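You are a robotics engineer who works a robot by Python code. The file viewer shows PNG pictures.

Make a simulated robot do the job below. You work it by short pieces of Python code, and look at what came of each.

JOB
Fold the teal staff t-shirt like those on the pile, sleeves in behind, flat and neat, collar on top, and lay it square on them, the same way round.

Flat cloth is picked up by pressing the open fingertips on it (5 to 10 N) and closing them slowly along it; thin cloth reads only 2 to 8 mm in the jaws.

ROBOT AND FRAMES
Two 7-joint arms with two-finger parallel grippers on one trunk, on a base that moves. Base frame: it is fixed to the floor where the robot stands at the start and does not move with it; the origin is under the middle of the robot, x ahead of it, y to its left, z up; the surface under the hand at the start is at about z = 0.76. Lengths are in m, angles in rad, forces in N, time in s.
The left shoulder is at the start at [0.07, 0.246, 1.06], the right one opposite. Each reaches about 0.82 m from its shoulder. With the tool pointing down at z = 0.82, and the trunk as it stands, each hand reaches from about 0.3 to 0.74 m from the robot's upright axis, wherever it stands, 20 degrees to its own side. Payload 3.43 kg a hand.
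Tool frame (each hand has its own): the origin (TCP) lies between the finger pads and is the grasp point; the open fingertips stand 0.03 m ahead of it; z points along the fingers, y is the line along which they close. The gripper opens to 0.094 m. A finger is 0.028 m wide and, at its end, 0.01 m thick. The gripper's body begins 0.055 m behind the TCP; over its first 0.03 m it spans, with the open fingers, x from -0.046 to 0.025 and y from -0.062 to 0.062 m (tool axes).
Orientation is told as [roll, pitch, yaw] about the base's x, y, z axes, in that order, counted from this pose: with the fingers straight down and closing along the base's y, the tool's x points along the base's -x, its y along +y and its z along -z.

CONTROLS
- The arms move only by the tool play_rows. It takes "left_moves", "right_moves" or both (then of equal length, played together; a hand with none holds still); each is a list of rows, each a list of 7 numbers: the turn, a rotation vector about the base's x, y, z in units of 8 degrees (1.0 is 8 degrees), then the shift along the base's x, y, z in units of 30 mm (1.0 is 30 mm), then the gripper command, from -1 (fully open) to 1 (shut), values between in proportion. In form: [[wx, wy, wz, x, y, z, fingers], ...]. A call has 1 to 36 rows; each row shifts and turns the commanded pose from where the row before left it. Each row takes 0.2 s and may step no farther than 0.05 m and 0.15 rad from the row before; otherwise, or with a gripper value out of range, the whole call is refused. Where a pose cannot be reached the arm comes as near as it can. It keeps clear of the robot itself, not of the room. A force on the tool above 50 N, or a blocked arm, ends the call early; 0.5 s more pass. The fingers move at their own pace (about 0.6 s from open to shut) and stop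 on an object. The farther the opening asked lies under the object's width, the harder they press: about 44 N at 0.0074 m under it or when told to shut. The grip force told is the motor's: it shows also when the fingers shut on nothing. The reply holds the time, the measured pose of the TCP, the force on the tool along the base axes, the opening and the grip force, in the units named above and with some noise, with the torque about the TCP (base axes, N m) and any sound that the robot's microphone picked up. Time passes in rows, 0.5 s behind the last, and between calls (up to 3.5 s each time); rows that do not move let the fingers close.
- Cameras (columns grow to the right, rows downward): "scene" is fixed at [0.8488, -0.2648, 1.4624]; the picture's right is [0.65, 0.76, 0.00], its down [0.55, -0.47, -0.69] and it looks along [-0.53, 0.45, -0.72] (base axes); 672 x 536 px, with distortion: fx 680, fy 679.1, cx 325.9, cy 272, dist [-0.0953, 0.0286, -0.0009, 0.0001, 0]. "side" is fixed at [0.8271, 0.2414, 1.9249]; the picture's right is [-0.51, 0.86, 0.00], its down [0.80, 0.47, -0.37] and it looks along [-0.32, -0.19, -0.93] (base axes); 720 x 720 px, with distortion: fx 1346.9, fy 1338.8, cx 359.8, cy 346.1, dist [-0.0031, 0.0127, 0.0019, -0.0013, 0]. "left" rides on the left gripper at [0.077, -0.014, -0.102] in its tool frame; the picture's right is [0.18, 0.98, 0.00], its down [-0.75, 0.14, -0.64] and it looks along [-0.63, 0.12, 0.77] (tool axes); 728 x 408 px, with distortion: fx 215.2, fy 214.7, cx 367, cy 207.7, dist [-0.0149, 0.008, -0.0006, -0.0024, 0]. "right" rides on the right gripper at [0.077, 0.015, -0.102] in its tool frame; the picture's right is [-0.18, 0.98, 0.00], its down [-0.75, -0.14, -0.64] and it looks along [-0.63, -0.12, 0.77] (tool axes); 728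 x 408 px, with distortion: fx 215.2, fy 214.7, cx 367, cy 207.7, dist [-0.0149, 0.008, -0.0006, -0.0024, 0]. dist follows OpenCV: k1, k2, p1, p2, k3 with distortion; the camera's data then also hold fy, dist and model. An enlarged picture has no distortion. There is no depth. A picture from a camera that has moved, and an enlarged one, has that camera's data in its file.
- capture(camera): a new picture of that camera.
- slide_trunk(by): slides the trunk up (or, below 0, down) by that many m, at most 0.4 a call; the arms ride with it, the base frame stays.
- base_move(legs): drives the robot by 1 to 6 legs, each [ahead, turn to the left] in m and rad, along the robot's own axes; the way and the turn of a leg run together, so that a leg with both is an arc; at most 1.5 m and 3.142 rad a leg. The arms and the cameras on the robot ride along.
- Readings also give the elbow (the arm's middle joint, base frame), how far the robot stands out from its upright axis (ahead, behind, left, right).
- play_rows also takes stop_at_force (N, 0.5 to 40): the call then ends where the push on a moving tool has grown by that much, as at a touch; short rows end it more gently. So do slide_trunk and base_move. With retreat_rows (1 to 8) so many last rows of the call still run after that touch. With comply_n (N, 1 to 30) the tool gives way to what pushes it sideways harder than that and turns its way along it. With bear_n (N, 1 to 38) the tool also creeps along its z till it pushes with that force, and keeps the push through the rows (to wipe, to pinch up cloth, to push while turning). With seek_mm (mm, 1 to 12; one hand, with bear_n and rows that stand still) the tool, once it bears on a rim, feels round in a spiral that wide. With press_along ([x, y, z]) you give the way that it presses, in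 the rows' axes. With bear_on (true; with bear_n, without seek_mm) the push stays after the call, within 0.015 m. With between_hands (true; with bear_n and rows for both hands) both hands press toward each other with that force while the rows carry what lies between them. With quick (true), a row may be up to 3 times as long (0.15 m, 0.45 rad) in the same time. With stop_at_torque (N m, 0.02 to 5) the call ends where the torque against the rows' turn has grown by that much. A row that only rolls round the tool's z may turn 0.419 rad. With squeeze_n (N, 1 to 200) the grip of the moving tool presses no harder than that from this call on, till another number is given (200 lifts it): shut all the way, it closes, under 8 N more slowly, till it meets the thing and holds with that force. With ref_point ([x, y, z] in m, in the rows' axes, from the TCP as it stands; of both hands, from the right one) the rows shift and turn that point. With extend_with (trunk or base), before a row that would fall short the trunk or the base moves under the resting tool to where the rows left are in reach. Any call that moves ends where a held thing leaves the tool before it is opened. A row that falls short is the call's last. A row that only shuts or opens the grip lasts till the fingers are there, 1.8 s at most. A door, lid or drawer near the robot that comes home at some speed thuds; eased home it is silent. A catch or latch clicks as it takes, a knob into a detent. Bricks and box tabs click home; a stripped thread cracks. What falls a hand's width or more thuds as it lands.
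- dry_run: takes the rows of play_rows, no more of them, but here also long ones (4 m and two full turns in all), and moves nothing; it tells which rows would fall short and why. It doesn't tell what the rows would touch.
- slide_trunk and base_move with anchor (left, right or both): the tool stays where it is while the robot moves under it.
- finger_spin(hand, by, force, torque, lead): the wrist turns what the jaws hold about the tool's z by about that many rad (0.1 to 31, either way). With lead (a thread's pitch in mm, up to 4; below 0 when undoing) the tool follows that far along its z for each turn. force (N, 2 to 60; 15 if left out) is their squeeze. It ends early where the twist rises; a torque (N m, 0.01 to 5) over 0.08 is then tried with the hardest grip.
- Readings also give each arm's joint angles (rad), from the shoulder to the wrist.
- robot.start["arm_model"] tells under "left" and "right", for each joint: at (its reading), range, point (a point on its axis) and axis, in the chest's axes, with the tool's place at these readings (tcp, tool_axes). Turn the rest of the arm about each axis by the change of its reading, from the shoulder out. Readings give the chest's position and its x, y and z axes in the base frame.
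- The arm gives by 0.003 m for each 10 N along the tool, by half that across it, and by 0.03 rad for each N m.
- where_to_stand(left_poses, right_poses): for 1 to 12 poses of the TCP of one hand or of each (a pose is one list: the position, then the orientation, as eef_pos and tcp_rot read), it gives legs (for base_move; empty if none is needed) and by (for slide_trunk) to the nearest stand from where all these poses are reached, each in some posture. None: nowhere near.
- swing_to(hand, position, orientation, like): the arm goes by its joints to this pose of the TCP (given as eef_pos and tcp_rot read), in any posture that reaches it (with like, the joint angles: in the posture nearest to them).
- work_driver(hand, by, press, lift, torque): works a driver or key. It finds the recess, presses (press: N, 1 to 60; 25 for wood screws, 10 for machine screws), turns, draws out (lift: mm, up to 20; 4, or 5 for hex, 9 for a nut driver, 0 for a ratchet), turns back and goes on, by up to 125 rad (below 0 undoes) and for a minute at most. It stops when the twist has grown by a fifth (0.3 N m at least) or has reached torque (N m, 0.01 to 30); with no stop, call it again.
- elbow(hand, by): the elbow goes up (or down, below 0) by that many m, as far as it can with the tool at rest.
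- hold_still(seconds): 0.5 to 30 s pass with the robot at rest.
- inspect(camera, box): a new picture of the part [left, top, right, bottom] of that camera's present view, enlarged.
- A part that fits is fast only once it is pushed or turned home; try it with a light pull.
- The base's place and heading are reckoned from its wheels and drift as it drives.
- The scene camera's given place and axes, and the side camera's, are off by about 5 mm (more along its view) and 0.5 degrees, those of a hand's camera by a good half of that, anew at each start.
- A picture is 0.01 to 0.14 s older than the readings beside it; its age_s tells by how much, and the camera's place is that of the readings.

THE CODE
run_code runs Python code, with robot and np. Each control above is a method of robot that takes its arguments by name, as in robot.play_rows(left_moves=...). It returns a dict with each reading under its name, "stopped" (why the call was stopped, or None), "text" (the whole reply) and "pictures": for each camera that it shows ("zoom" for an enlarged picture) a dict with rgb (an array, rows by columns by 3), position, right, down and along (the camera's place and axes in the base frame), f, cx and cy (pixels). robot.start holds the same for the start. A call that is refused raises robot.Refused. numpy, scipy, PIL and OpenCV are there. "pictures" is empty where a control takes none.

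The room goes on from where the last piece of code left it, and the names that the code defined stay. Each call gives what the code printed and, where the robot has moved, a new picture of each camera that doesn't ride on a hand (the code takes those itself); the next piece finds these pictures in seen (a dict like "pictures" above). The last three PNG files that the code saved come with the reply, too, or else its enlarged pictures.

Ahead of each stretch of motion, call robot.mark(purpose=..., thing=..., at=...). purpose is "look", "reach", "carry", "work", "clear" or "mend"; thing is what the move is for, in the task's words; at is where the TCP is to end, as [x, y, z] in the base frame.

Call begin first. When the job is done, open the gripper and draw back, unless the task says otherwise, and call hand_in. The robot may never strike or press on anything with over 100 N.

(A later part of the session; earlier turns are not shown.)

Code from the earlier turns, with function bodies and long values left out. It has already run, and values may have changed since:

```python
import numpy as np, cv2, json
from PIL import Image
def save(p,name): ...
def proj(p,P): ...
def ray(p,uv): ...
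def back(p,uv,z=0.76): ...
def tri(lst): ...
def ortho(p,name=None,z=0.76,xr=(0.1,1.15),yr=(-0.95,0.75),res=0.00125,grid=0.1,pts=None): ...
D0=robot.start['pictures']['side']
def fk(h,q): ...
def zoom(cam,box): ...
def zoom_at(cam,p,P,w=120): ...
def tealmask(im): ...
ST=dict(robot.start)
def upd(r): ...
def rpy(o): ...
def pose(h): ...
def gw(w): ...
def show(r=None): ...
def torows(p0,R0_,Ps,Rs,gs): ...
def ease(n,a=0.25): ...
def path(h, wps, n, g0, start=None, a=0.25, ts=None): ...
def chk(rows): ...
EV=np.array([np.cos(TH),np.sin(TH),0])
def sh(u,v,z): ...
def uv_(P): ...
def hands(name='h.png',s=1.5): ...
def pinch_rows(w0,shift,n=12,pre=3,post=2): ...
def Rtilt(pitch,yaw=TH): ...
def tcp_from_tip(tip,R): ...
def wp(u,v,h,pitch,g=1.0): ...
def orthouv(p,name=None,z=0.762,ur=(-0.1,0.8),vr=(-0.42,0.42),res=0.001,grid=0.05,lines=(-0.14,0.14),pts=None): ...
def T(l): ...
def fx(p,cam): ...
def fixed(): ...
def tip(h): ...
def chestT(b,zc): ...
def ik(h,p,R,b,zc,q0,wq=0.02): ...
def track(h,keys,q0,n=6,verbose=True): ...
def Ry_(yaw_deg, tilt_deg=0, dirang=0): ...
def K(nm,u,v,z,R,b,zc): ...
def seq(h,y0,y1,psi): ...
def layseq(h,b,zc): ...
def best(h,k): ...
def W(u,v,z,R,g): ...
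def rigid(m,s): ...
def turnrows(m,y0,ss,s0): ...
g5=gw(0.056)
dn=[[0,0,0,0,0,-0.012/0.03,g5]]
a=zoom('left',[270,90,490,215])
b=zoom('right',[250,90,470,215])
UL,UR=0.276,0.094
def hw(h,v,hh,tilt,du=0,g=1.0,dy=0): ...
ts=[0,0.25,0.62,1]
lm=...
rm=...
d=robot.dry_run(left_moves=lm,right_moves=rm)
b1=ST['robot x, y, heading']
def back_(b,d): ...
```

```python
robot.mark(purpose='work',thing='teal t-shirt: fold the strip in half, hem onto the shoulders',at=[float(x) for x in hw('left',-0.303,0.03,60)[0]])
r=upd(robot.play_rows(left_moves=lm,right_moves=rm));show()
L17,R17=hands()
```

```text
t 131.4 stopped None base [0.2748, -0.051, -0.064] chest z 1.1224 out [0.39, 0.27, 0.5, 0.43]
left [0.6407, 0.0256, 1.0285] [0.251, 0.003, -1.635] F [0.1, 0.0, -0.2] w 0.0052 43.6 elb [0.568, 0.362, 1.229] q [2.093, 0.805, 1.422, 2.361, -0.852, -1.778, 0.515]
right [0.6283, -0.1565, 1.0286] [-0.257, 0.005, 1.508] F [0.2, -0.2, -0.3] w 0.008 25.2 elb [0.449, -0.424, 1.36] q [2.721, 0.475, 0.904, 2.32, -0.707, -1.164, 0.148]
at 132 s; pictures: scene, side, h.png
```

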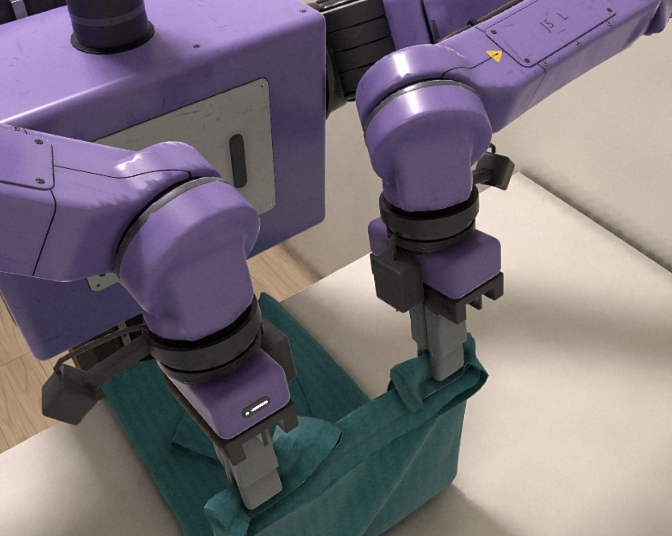

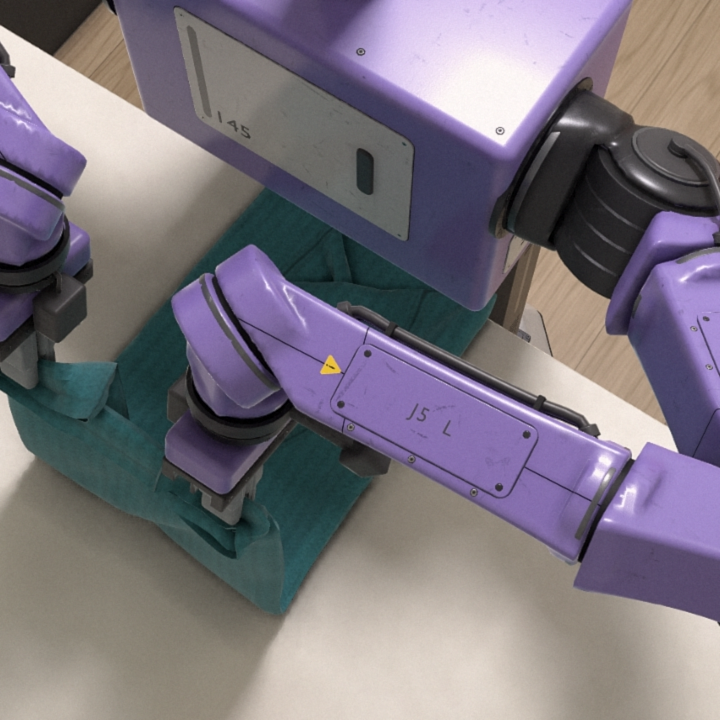

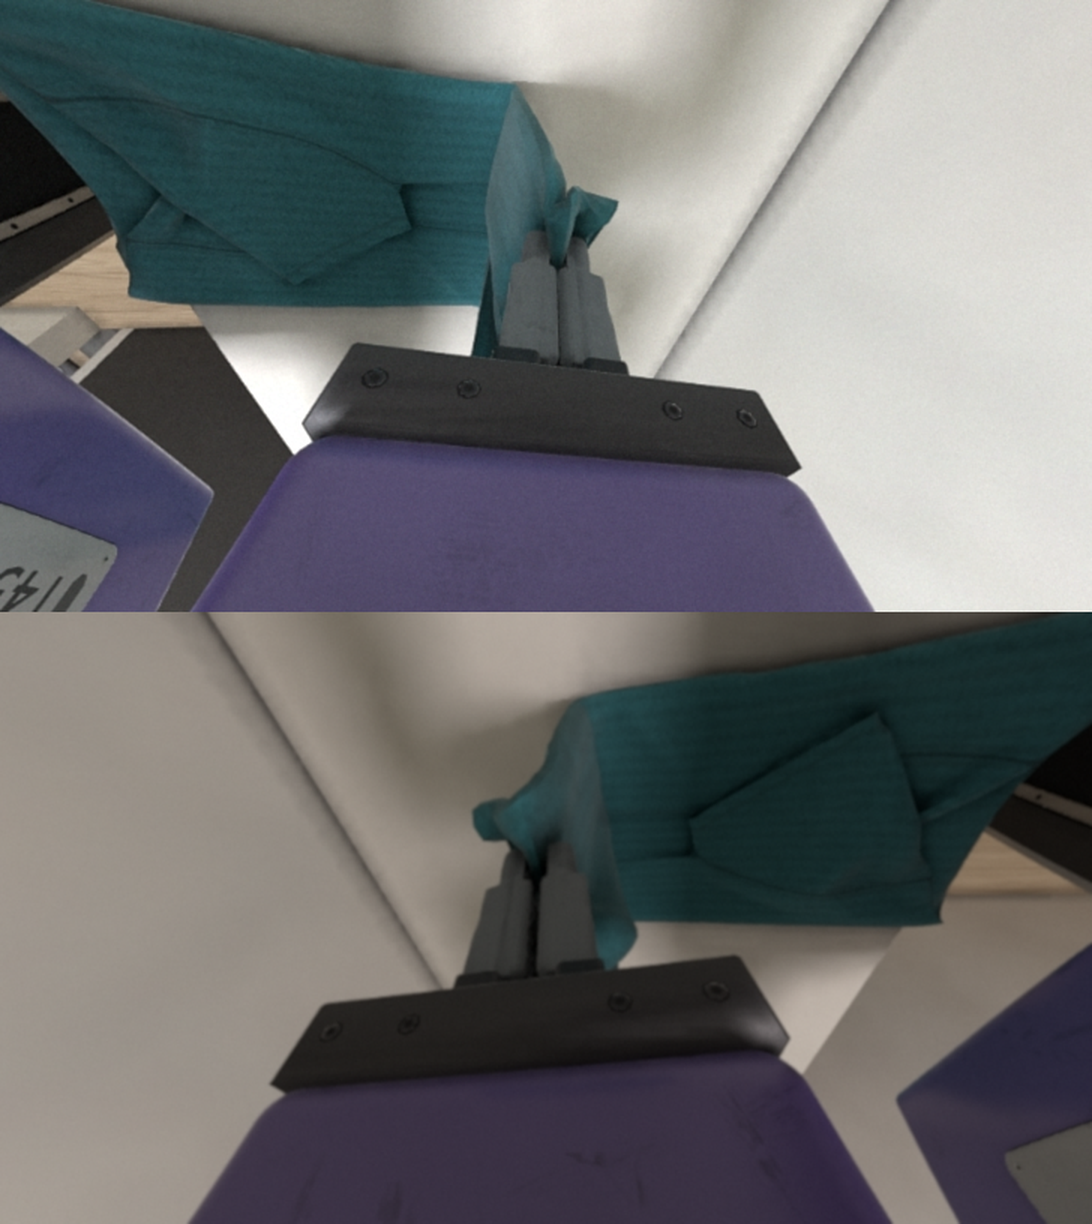

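```python
r=upd(robot.base_move(legs=[[-0.335,0.0]],anchor='both'));show()
L17,R17=hands()
Sc,Sd=fixed()
kw=dict(z=0.764,ur=(-0.02,0.40),vr=(-0.46,0.08),lines=(-0.342,),res=0.00092,grid=0.02)
Image.fromarray(np.hstack([orthouv(L17,**kw),orthouv(R17,**kw),orthouv(Sd,**kw)])).save('o.png')
```

```text
t 139.0 stopped None base [-0.0646, -0.0318, -0.063] chest z 1.1226 out [0.73, 0.27, 0.34, 0.32]
left [0.6364, 0.0236, 1.0288] [0.255, 0.0, -1.639] F [-0.3, -1.0, 0.1] w 0.0052 43.9 elb [0.311, 0.211, 1.175] q [1.759, 0.18, 1.492, 0.785, -1.009, -1.759, -0.422]
right [0.6244, -0.1588, 1.0277] [-0.257, -0.002, 1.508] F [-0.1, 0.0, 0.2] w 0.008 25.1 elb [0.266, -0.285, 1.218] q [1.967, 0.023, 0.908, 0.717, -0.517, -1.51, -0.583]
at 139 s; pictures: scene, side, h.png, o.png
```

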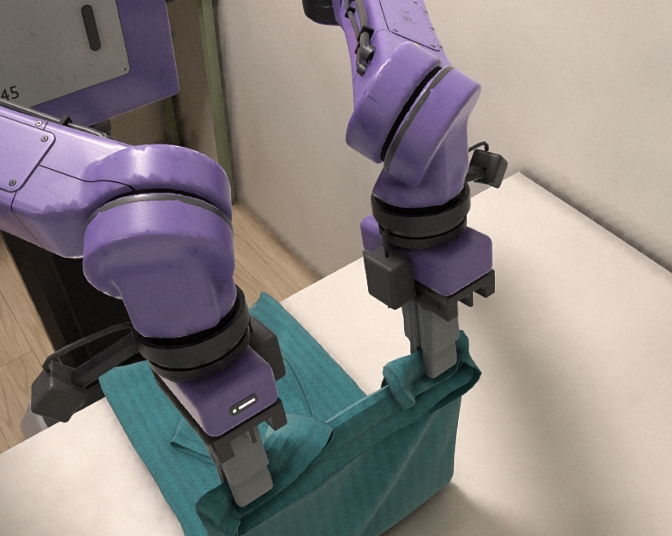

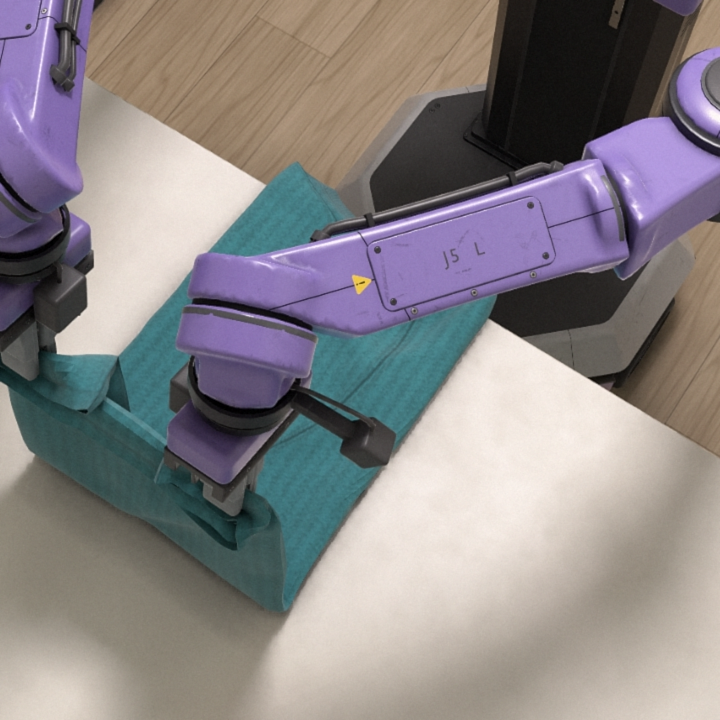

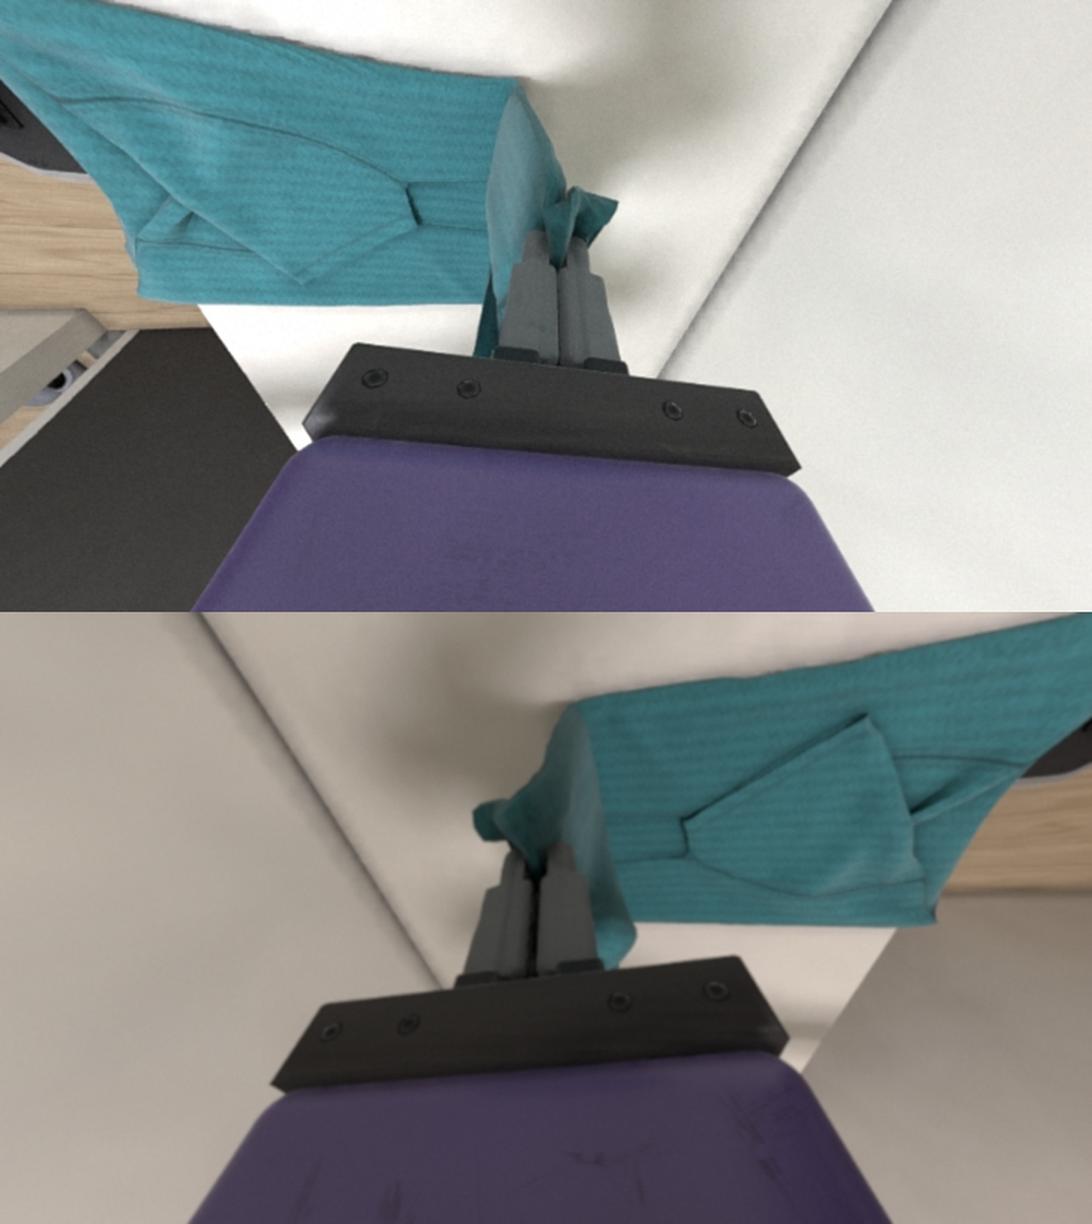

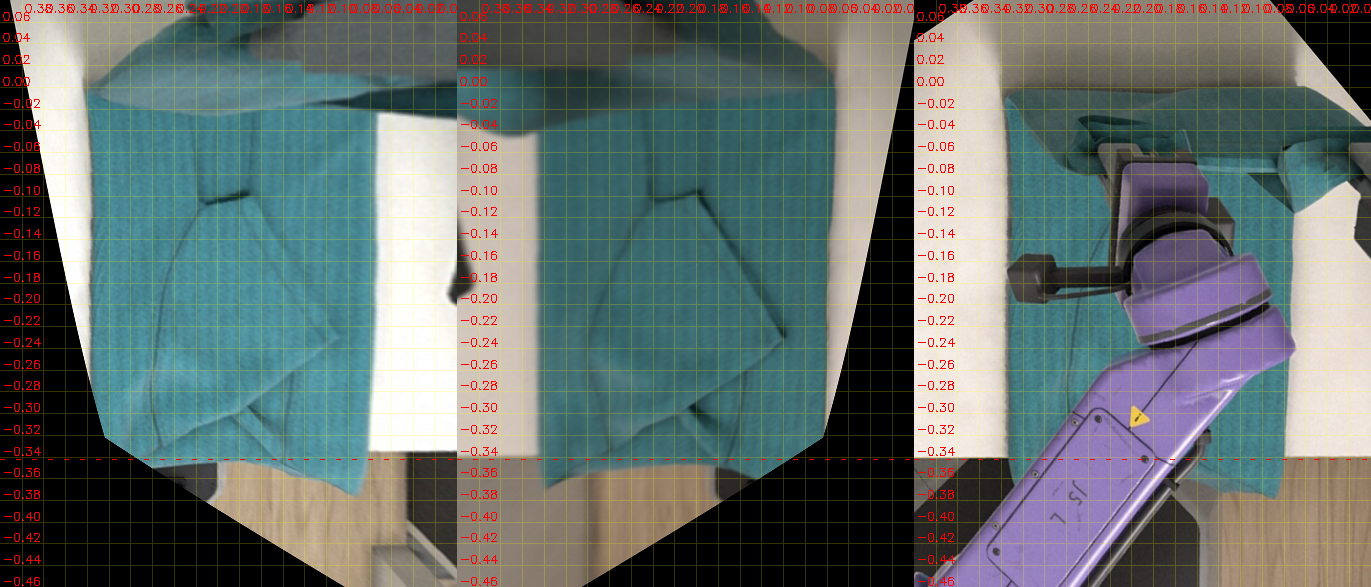

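```python
UL,UR=0.280,0.098
ts=[0,0.36,0.72,1]
lm=path('left',[hw('left',-0.125,0.178,32),hw('left',-0.228,0.095,50),hw('left',-0.302,0.03,62)],20,1.0,ts=ts)
rm=path('right',[hw('right',-0.125,0.178,32),hw('right',-0.228,0.095,50),hw('right',-0.302,0.03,62)],20,1.0,ts=ts)
print(chk(lm),chk(rm));d=robot.dry_run(left_moves=lm,right_moves=rm);print(d['text'])
if 'fall short' not in d['text']:
    r=upd(robot.play_rows(left_moves=lm,right_moves=rm));show()
    L18,R18=hands()
    Sc,Sd=fixed()
    kw=dict(z=0.772,ur=(-0.05,0.42),vr=(-0.46,0.05),lines=(-0.342,),res=0.0007,grid=0.05)
    Image.fromarray(np.hstack([orthouv(Sc,**kw),orthouv(Sd,**kw)])).save('o.png')
```

```text
(np.float64(0.027), np.float64(0.058)) (np.float64(0.027), np.float64(0.058))
every row is in reach
t 143.7 stopped None base [-0.0645, -0.0319, -0.063] chest z 1.1227 out [0.43, 0.27, 0.48, 0.31]
left [0.3412, 0.0482, 0.8104] [1.077, -0.002, -1.637] F [1.4, 0.3, 2.1] w 0.0052 44.2 elb [0.269, 0.346, 1.048] q [1.335, 0.641, 0.92, 2.32, -2.616, -2.025, 1.178]
right [0.3297, -0.1336, 0.8097] [-1.084, -0.002, 1.506] F [0.1, -0.5, 0.5] w 0.0076 23.0 elb [0.273, -0.249, 1.189] q [1.895, -0.131, 0.546, 2.253, -2.068, -1.892, 1.854]
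at 146 s; pictures: scene, side, h.png, o.png
```

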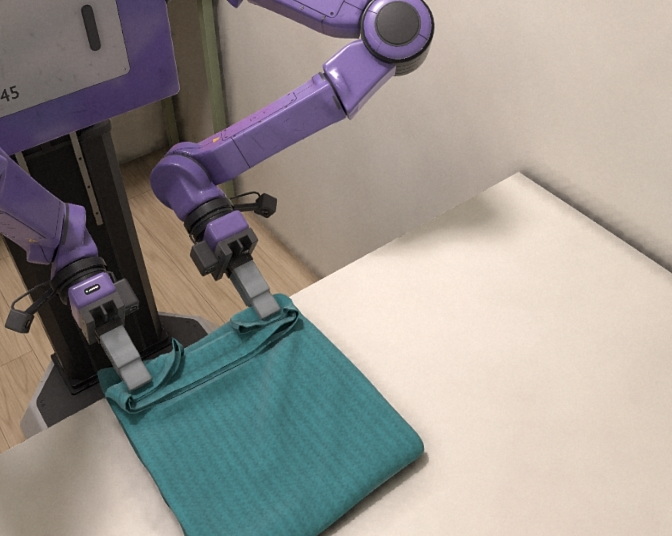

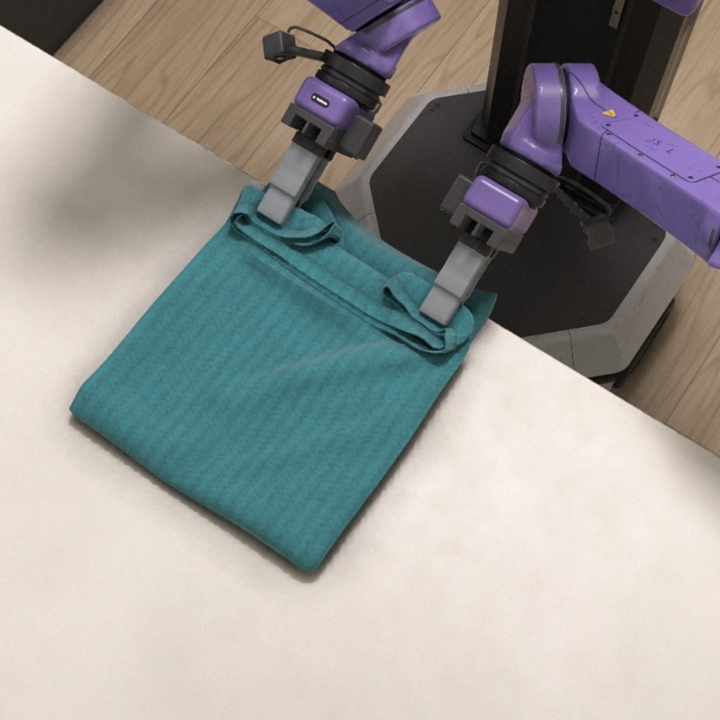

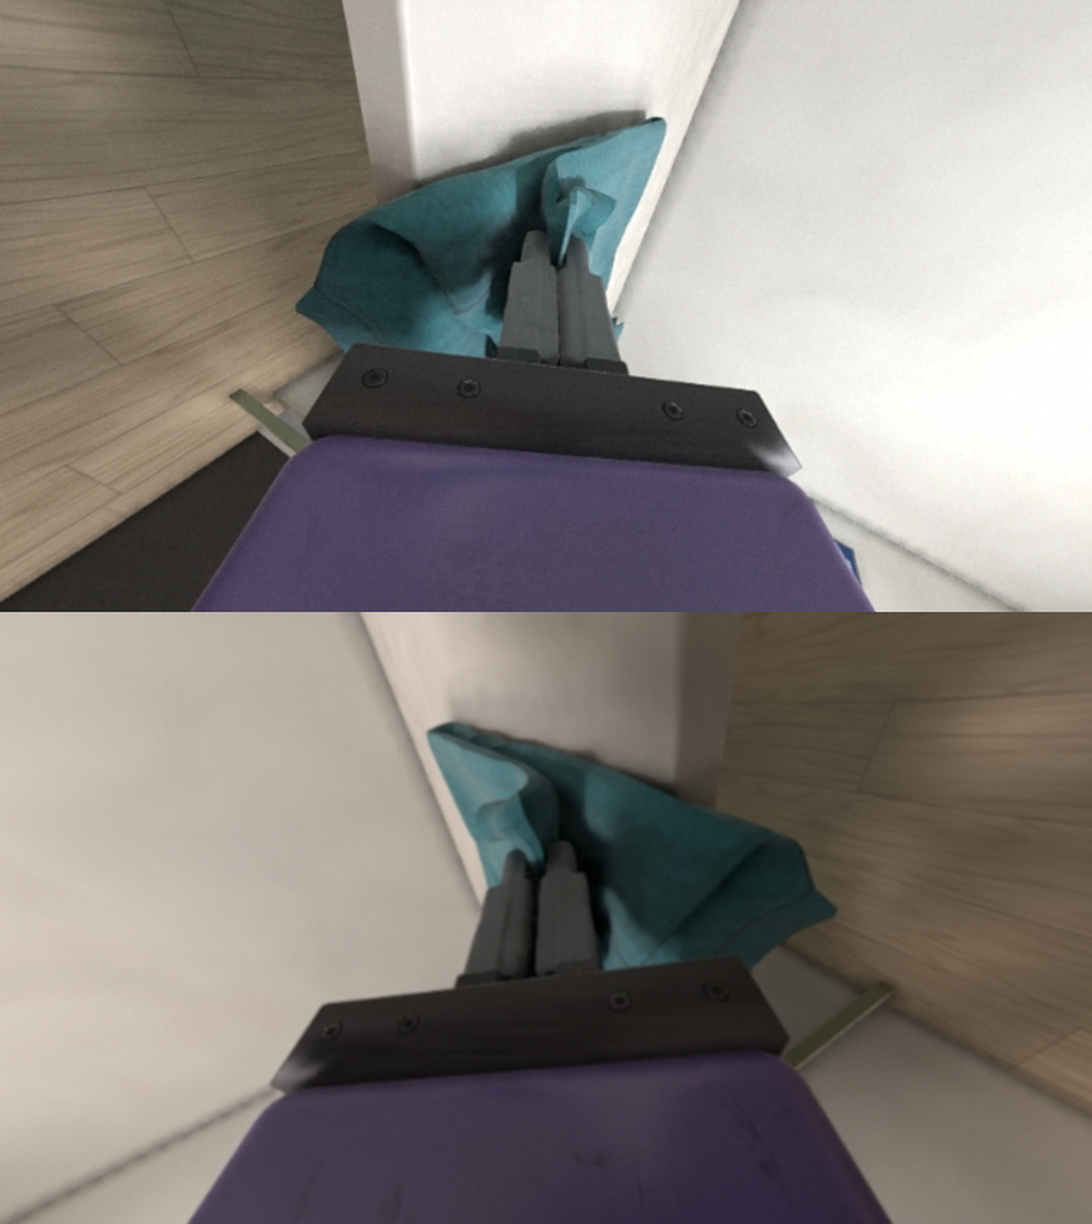

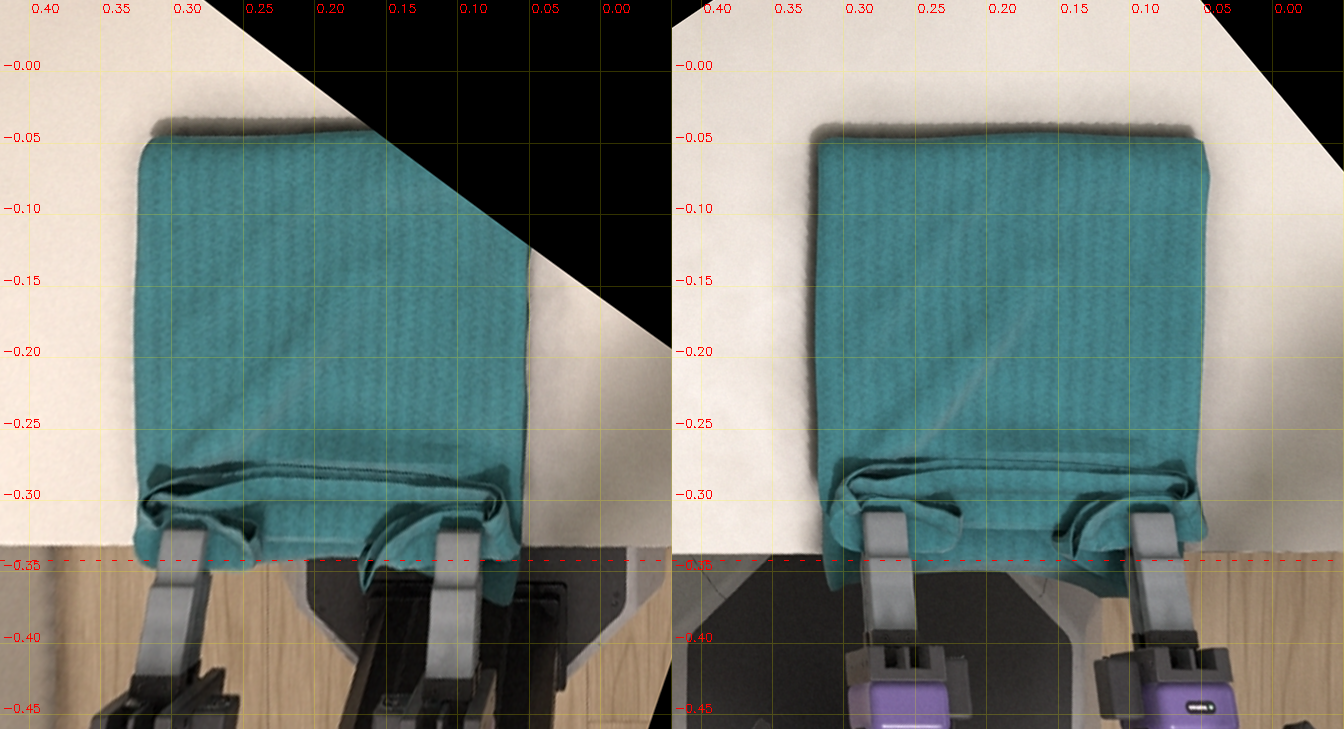

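```python
robot.mark(purpose='clear',thing='teal t-shirt, hem',at=[float(x) for x in hw('left',-0.40,0.045,62)[0]])
up=EV*np.cos(np.radians(62))+np.array([0,0,np.sin(np.radians(62))])
def openrows(w0,w1,dirv,n):
    d=dirv*(w1-w0)/2/n/0.03
    return [[0,0,0,float(d[0]),float(d[1]),float(d[2]),gw(w0+(w1-w0)*(i+1)/n)] for i in range(n)]
rows=openrows(0.006,0.04,up,4)+[[0,0,0,0,0,0,gw(0.04)]]
r=upd(robot.play_rows(left_moves=rows,right_moves=rows));show()
r=upd(robot.base_move(legs=[[-0.10,0.0]]));show()
L19,R19=hands()
Sc,Sd=fixed()
kw=dict(z=0.772,ur=(-0.05,0.42),vr=(-0.46,0.05),lines=(-0.342,),res=0.0007,grid=0.05)
Image.fromarray(np.hstack([orthouv(Sc,**kw),orthouv(Sd,**kw)])).save('o.png')
```

```text
t 147.3 stopped None base [-0.0645, -0.0319, -0.063] chest z 1.1226 out [0.45, 0.27, 0.48, 0.31]
left [0.3484, 0.0478, 0.8253] [1.08, 0.0, -1.637] F [0.9, 0.4, 0.9] w 0.0396 0.0 elb [0.27, 0.349, 1.058] q [1.375, 0.656, 0.937, 2.344, -2.585, -2.011, 1.152]
right [0.3375, -0.1339, 0.8253] [-1.082, 0.0, 1.506] F [0.0, -0.5, 0.3] w 0.0396 0.0 elb [0.269, -0.256, 1.207] q [1.955, -0.105, 0.567, 2.278, -2.073, -1.841, 1.806]
t 149.0 stopped None base [-0.1596, -0.0259, -0.067] chest z 1.1227 out [0.44, 0.27, 0.48, 0.31]
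left [0.2497, 0.0547, 0.8259] [1.082, -0.002, -1.637] F [0.5, 0.0, 2.0] w 0.0396 0.0 elb [0.172, 0.356, 1.058] q [1.375, 0.656, 0.937, 2.344, -2.587, -2.011, 1.154]
right [0.239, -0.1269, 0.8259] [-1.084, 0.0, 1.508] F [0.0, -0.3, 0.1] w 0.0396 0.0 elb [0.171, -0.249, 1.207] q [1.955, -0.105, 0.567, 2.278, -2.073, -1.841, 1.806]
at 150 s; pictures: scene, side, h.png, o.png
```

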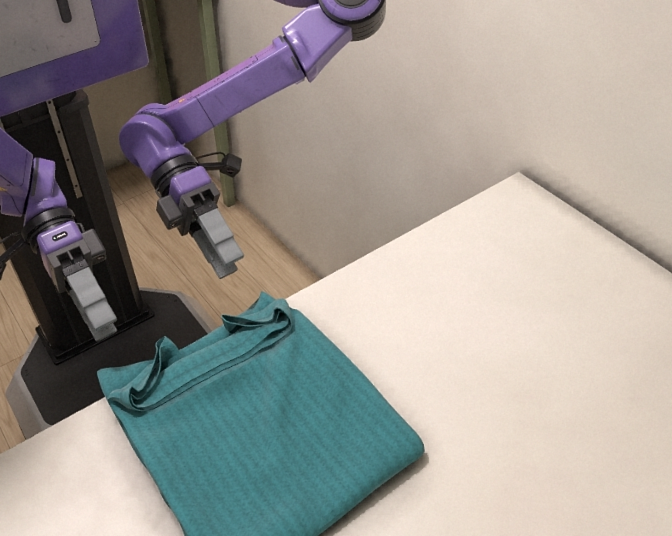

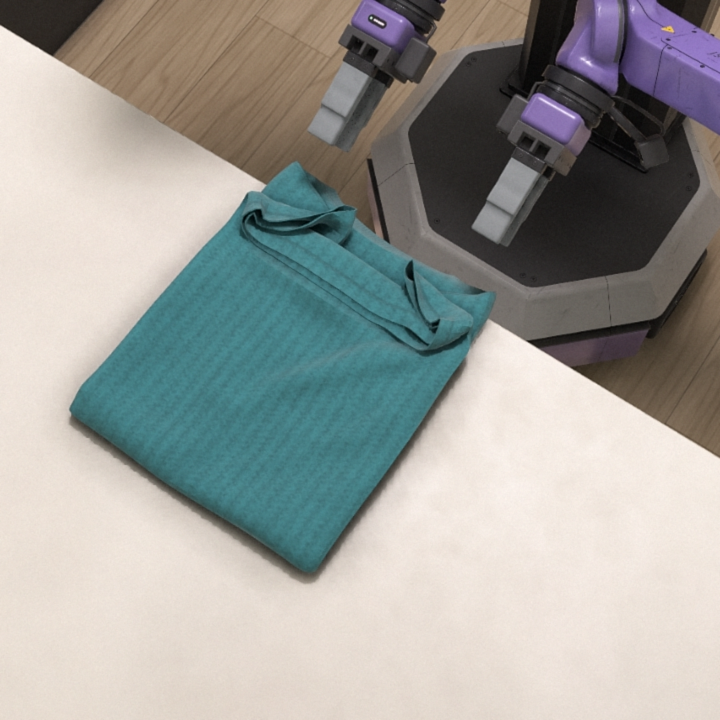

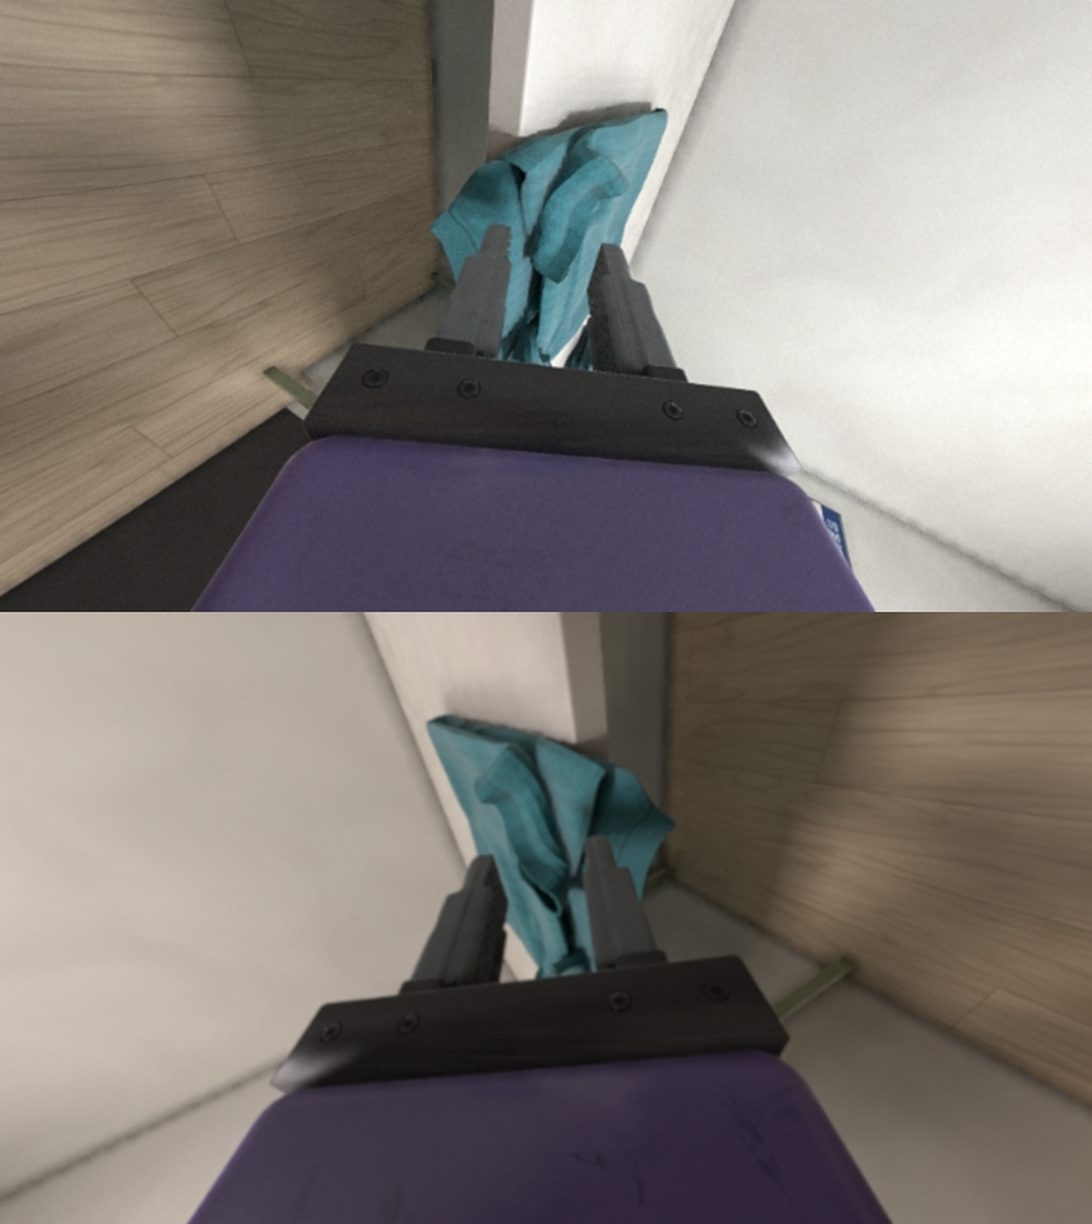

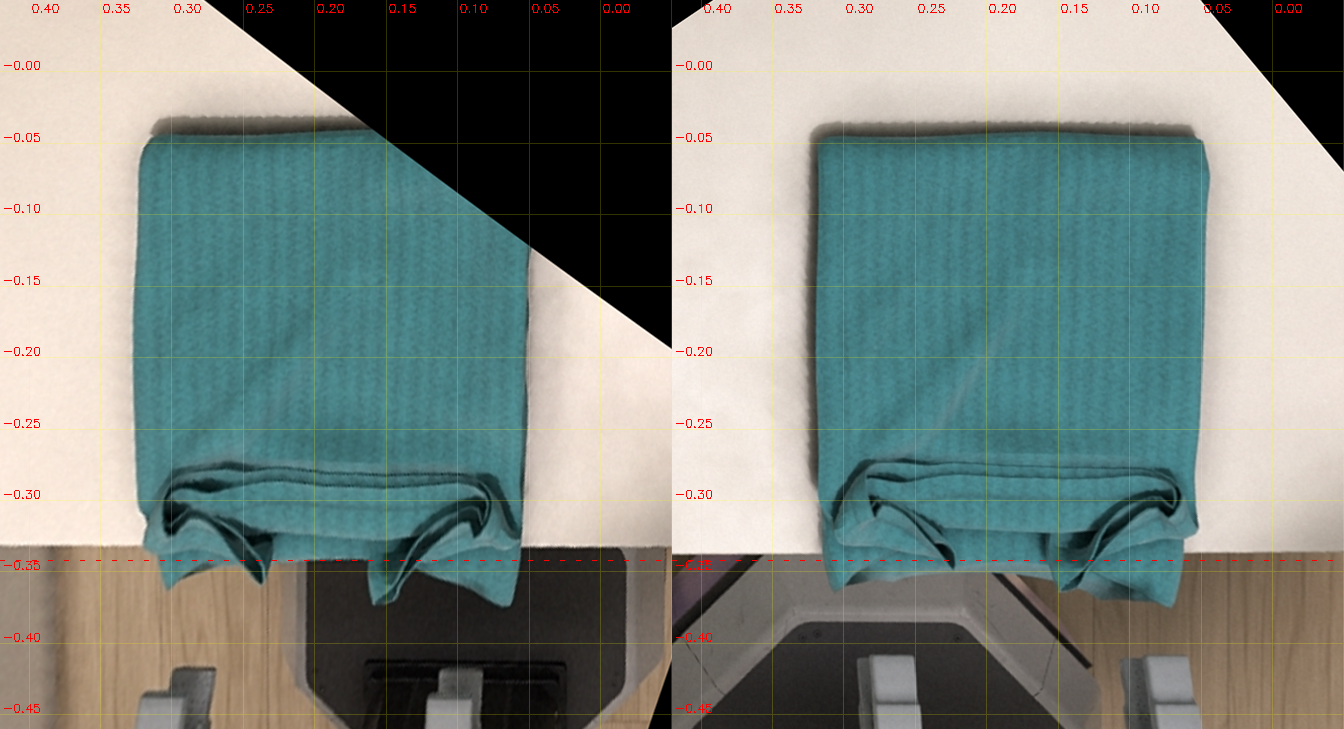

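```python
zA=fx(zoom('scene',[80,260,320,450]),'scene');zB=fx(zoom('side',[220,130,510,420]),'side')
Image.fromarray(zA['rgb']).resize((1344,int(zA['rgb'].shape[0]*2)),Image.LANCZOS).save('a.png');Image.fromarray(zB['rgb']).resize((1080,1080),Image.LANCZOS).save('b.png')
a=zoom('left',[250,50,490,260]);b=zoom('right',[250,50,490,260]);Image.fromarray(np.hstack([a['rgb'],b['rgb']])).save('z.png');zLc,zRc=a,b
```

```text
at 150 s; pictures: a.png, b.png, z.png
```

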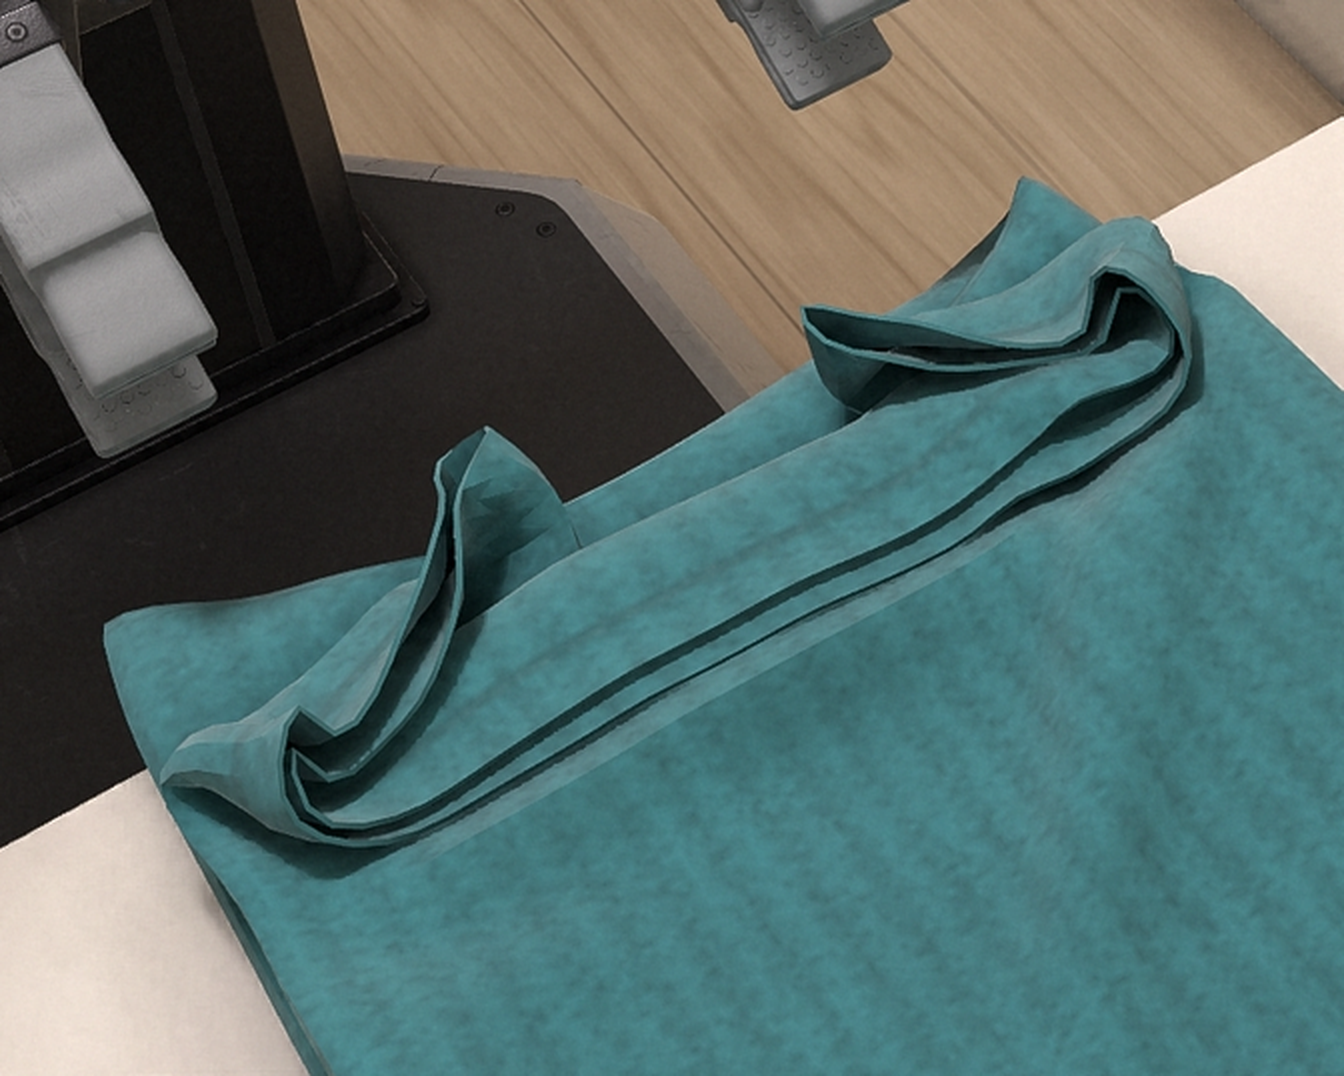

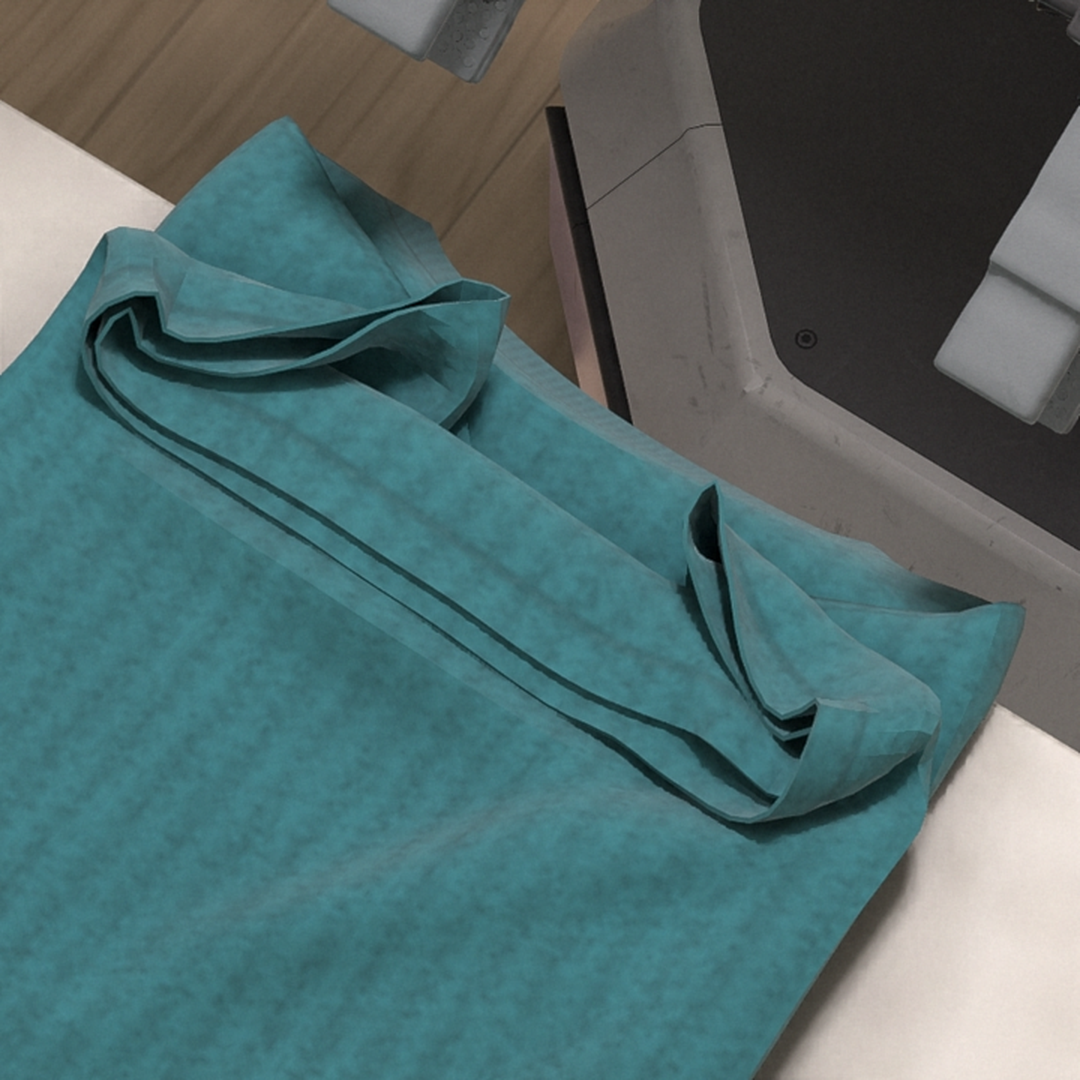

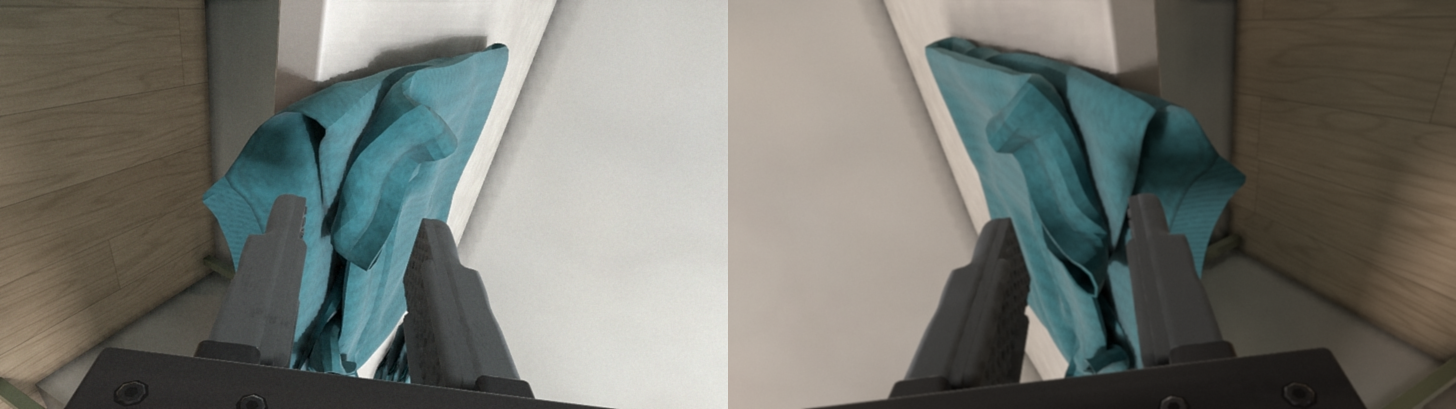

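```python
h2=lambda p:(p[0]/2,p[1]/2);h15=lambda p:(p[0]/1.5,p[1]/1.5)
for nm,a,b in[('R flap corner',(486,428),(508,295)),('L flap corner',(803,308),(715,483)),('R notch',(300,708),(157,293)),('L notch',(1108,268),(818,700)),('R shoulder',(107,620),(288,117)),('L shoulder',(1022,177),(1024,603)),('R side kink',(162,778),(105,235)),('L side kink',(1152,222),(938,705)),('L hem kink',(1015,500),(660,775))]:
    print(nm,T([(zA,h2(a)),(zB,h15(b))]))
print('L shoulder (left cam+side)',T([(zLc,(325,128)),(zB,h15((1024,603)))]),T([(zLc,(325,128)),(zA,h2((1022,177)))]))
print('R shoulder (right cam+side)',T([(zRc,(1160-728,105)),(zB,h15((288,117)))]),T([(zRc,(1160-728,105)),(zA,h2((107,620)))]))
print('L flap',T([(zLc,(368,268)),(zB,h15((715,483)))]),T([(zLc,(368,268)),(zA,h2((803,308)))]))
print('table edge L cam',uv_(back(zLc,(318,80),0.76)),uv_(back(zLc,(322,0),0.76)),'R cam',uv_(back(zRc,(1117-728,72),0.76)),uv_(back(zRc,(1110-728,0),0.76)))
print(uv_(tip('left')),tip('left')[2],uv_(tip('right')))
```

```text
R flap corner ((0.1546, -0.3564), np.float64(0.7897), array([0.0004, 0.0004]))
L flap corner ((0.2291, -0.3392), np.float64(0.7953), array([0.0004, 0.0004]))
R notch ((0.0848, -0.301), np.float64(0.804), array([0.0006, 0.0006]))
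L notch ((0.2861, -0.297), np.float64(0.8098), array([0.001, 0.001]))
R shoulder ((0.0667, -0.3811), np.float64(0.7608), array([0.0014, 0.0014]))
L shoulder ((0.3061, -0.3675), np.float64(0.7651), array([0.0001, 0.0001]))
R side kink ((0.0565, -0.3151), np.float64(0.7856), array([0.0016, 0.0016]))
L side kink ((0.3093, -0.3168), np.float64(0.7938), array([0.0029, 0.0029]))
L hem kink ((0.252, -0.2819), np.float64(0.76), array([0.0045, 0.0045]))
L shoulder (left cam+side) ((0.3064, -0.3634), np.float64(0.7753), array([0.0014, 0.0014])) ((0.303, -0.3605), np.float64(0.7736), array([0.0008, 0.0008]))
R shoulder (right cam+side) ((0.0692, -0.3776), np.float64(0.7655), array([0.0002, 0.0002])) ((0.0669, -0.3787), np.float64(0.7662), array([0.0016, 0.0016]))
L flap ((0.2313, -0.3367), np.float64(0.7984), array([0.0014, 0.0014])) ((0.2298, -0.3361), np.float64(0.7978), array([0.0022, 0.0022]))
table edge L cam (0.3168, -0.3468) (0.3442, -0.3504) R cam (0.0623, -0.3394) (0.0369, -0.3408)
(0.2807, -0.3933) 0.8118131229614161 (0.0989, -0.3925)
at 150 s; pictures: none, as the robot has not moved
```

```python
UL,UR=0.274,0.100
def hz(h,v,z,tilt,g=1.0,du=0): return W((UL if h=='left' else UR)+du,v,z,Ry_((-90 if h=='left' else 90),tilt,0),g)
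robot.mark(purpose='work',thing='teal t-shirt: brush the hem flat onto the shoulders',at=[float(x) for x in hz('left',-0.41,0.785,40)[0]])
ts=[0,0.3,0.72,1]
mv={h:path(h,[hz(h,-0.35,0.845,46,gw(0.02)),hz(h,-0.255,0.835,16),hz(h,-0.238,0.79,8)],14,gw(0.04),ts=ts) for h in('left','right')}
print(chk(mv['left']));d=robot.dry_run(left_moves=mv['left'],right_moves=mv['right']);print(d['text'])
if 'fall short' not in d['text'] and chk(mv['left'])[1]<0.149:
    r=upd(robot.play_rows(left_moves=mv['left'],right_moves=mv['right']));show()
    r=upd(robot.play_rows(left_moves=[[0,0,0,0,0,-0.003/0.03,1]]*8,right_moves=[[0,0,0,0,0,-0.003/0.03,1]]*8,stop_at_force=3));show()
    print(tip('left'),tip('right'))
    L20,R20=hands()
```

```text
(np.float64(0.029), np.float64(0.118))
every row is in reach
t 152.8 stopped None base [-0.1596, -0.0259, -0.067] chest z 1.123 out [0.62, 0.27, 0.42, 0.35]
left [0.4276, 0.0362, 0.8192] [0.14, 0.005, -1.635] F [0.3, -0.3, 0.9] w 0.0 30.9 elb [0.206, 0.293, 1.105] q [1.534, 0.436, 1.292, 1.381, -1.267, -1.419, -0.176]
right [0.4164, -0.1367, 0.8193] [-0.138, 0.002, 1.506] F [0.1, -0.6, 0.0] w 0.0 30.5 elb [0.175, -0.324, 1.182] q [1.848, 0.173, 0.792, 1.326, -0.902, -1.047, -0.33]
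t 155.1 stopped stopped in row 8 (left hand): the force on the tool changed by as much as was asked; the commanded pose now lies on the row's line, as far along as the tool got base [-0.1596, -0.0259, -0.067] chest z 1.123 out [0.62, 0.27, 0.42, 0.35]
left [0.4278, 0.0362, 0.8021] [0.138, -0.002, -1.635] F [0.2, -0.4, 3.2] w 0.0 31.1 elb [0.206, 0.289, 1.098] q [1.51, 0.424, 1.272, 1.354, -1.286, -1.374, -0.201]
right [0.4165, -0.1371, 0.8021] [-0.14, 0.002, 1.506] F [0.9, -0.3, 1.4] w 0.0 30.8 elb [0.177, -0.32, 1.173] q [1.815, 0.155, 0.773, 1.304, -0.918, -1.014, -0.34]
[0.43191456 0.03587591 0.77238527] [ 0.42067366 -0.13743035  0.77239358]
at 155 s; pictures: scene, side, h.png
```

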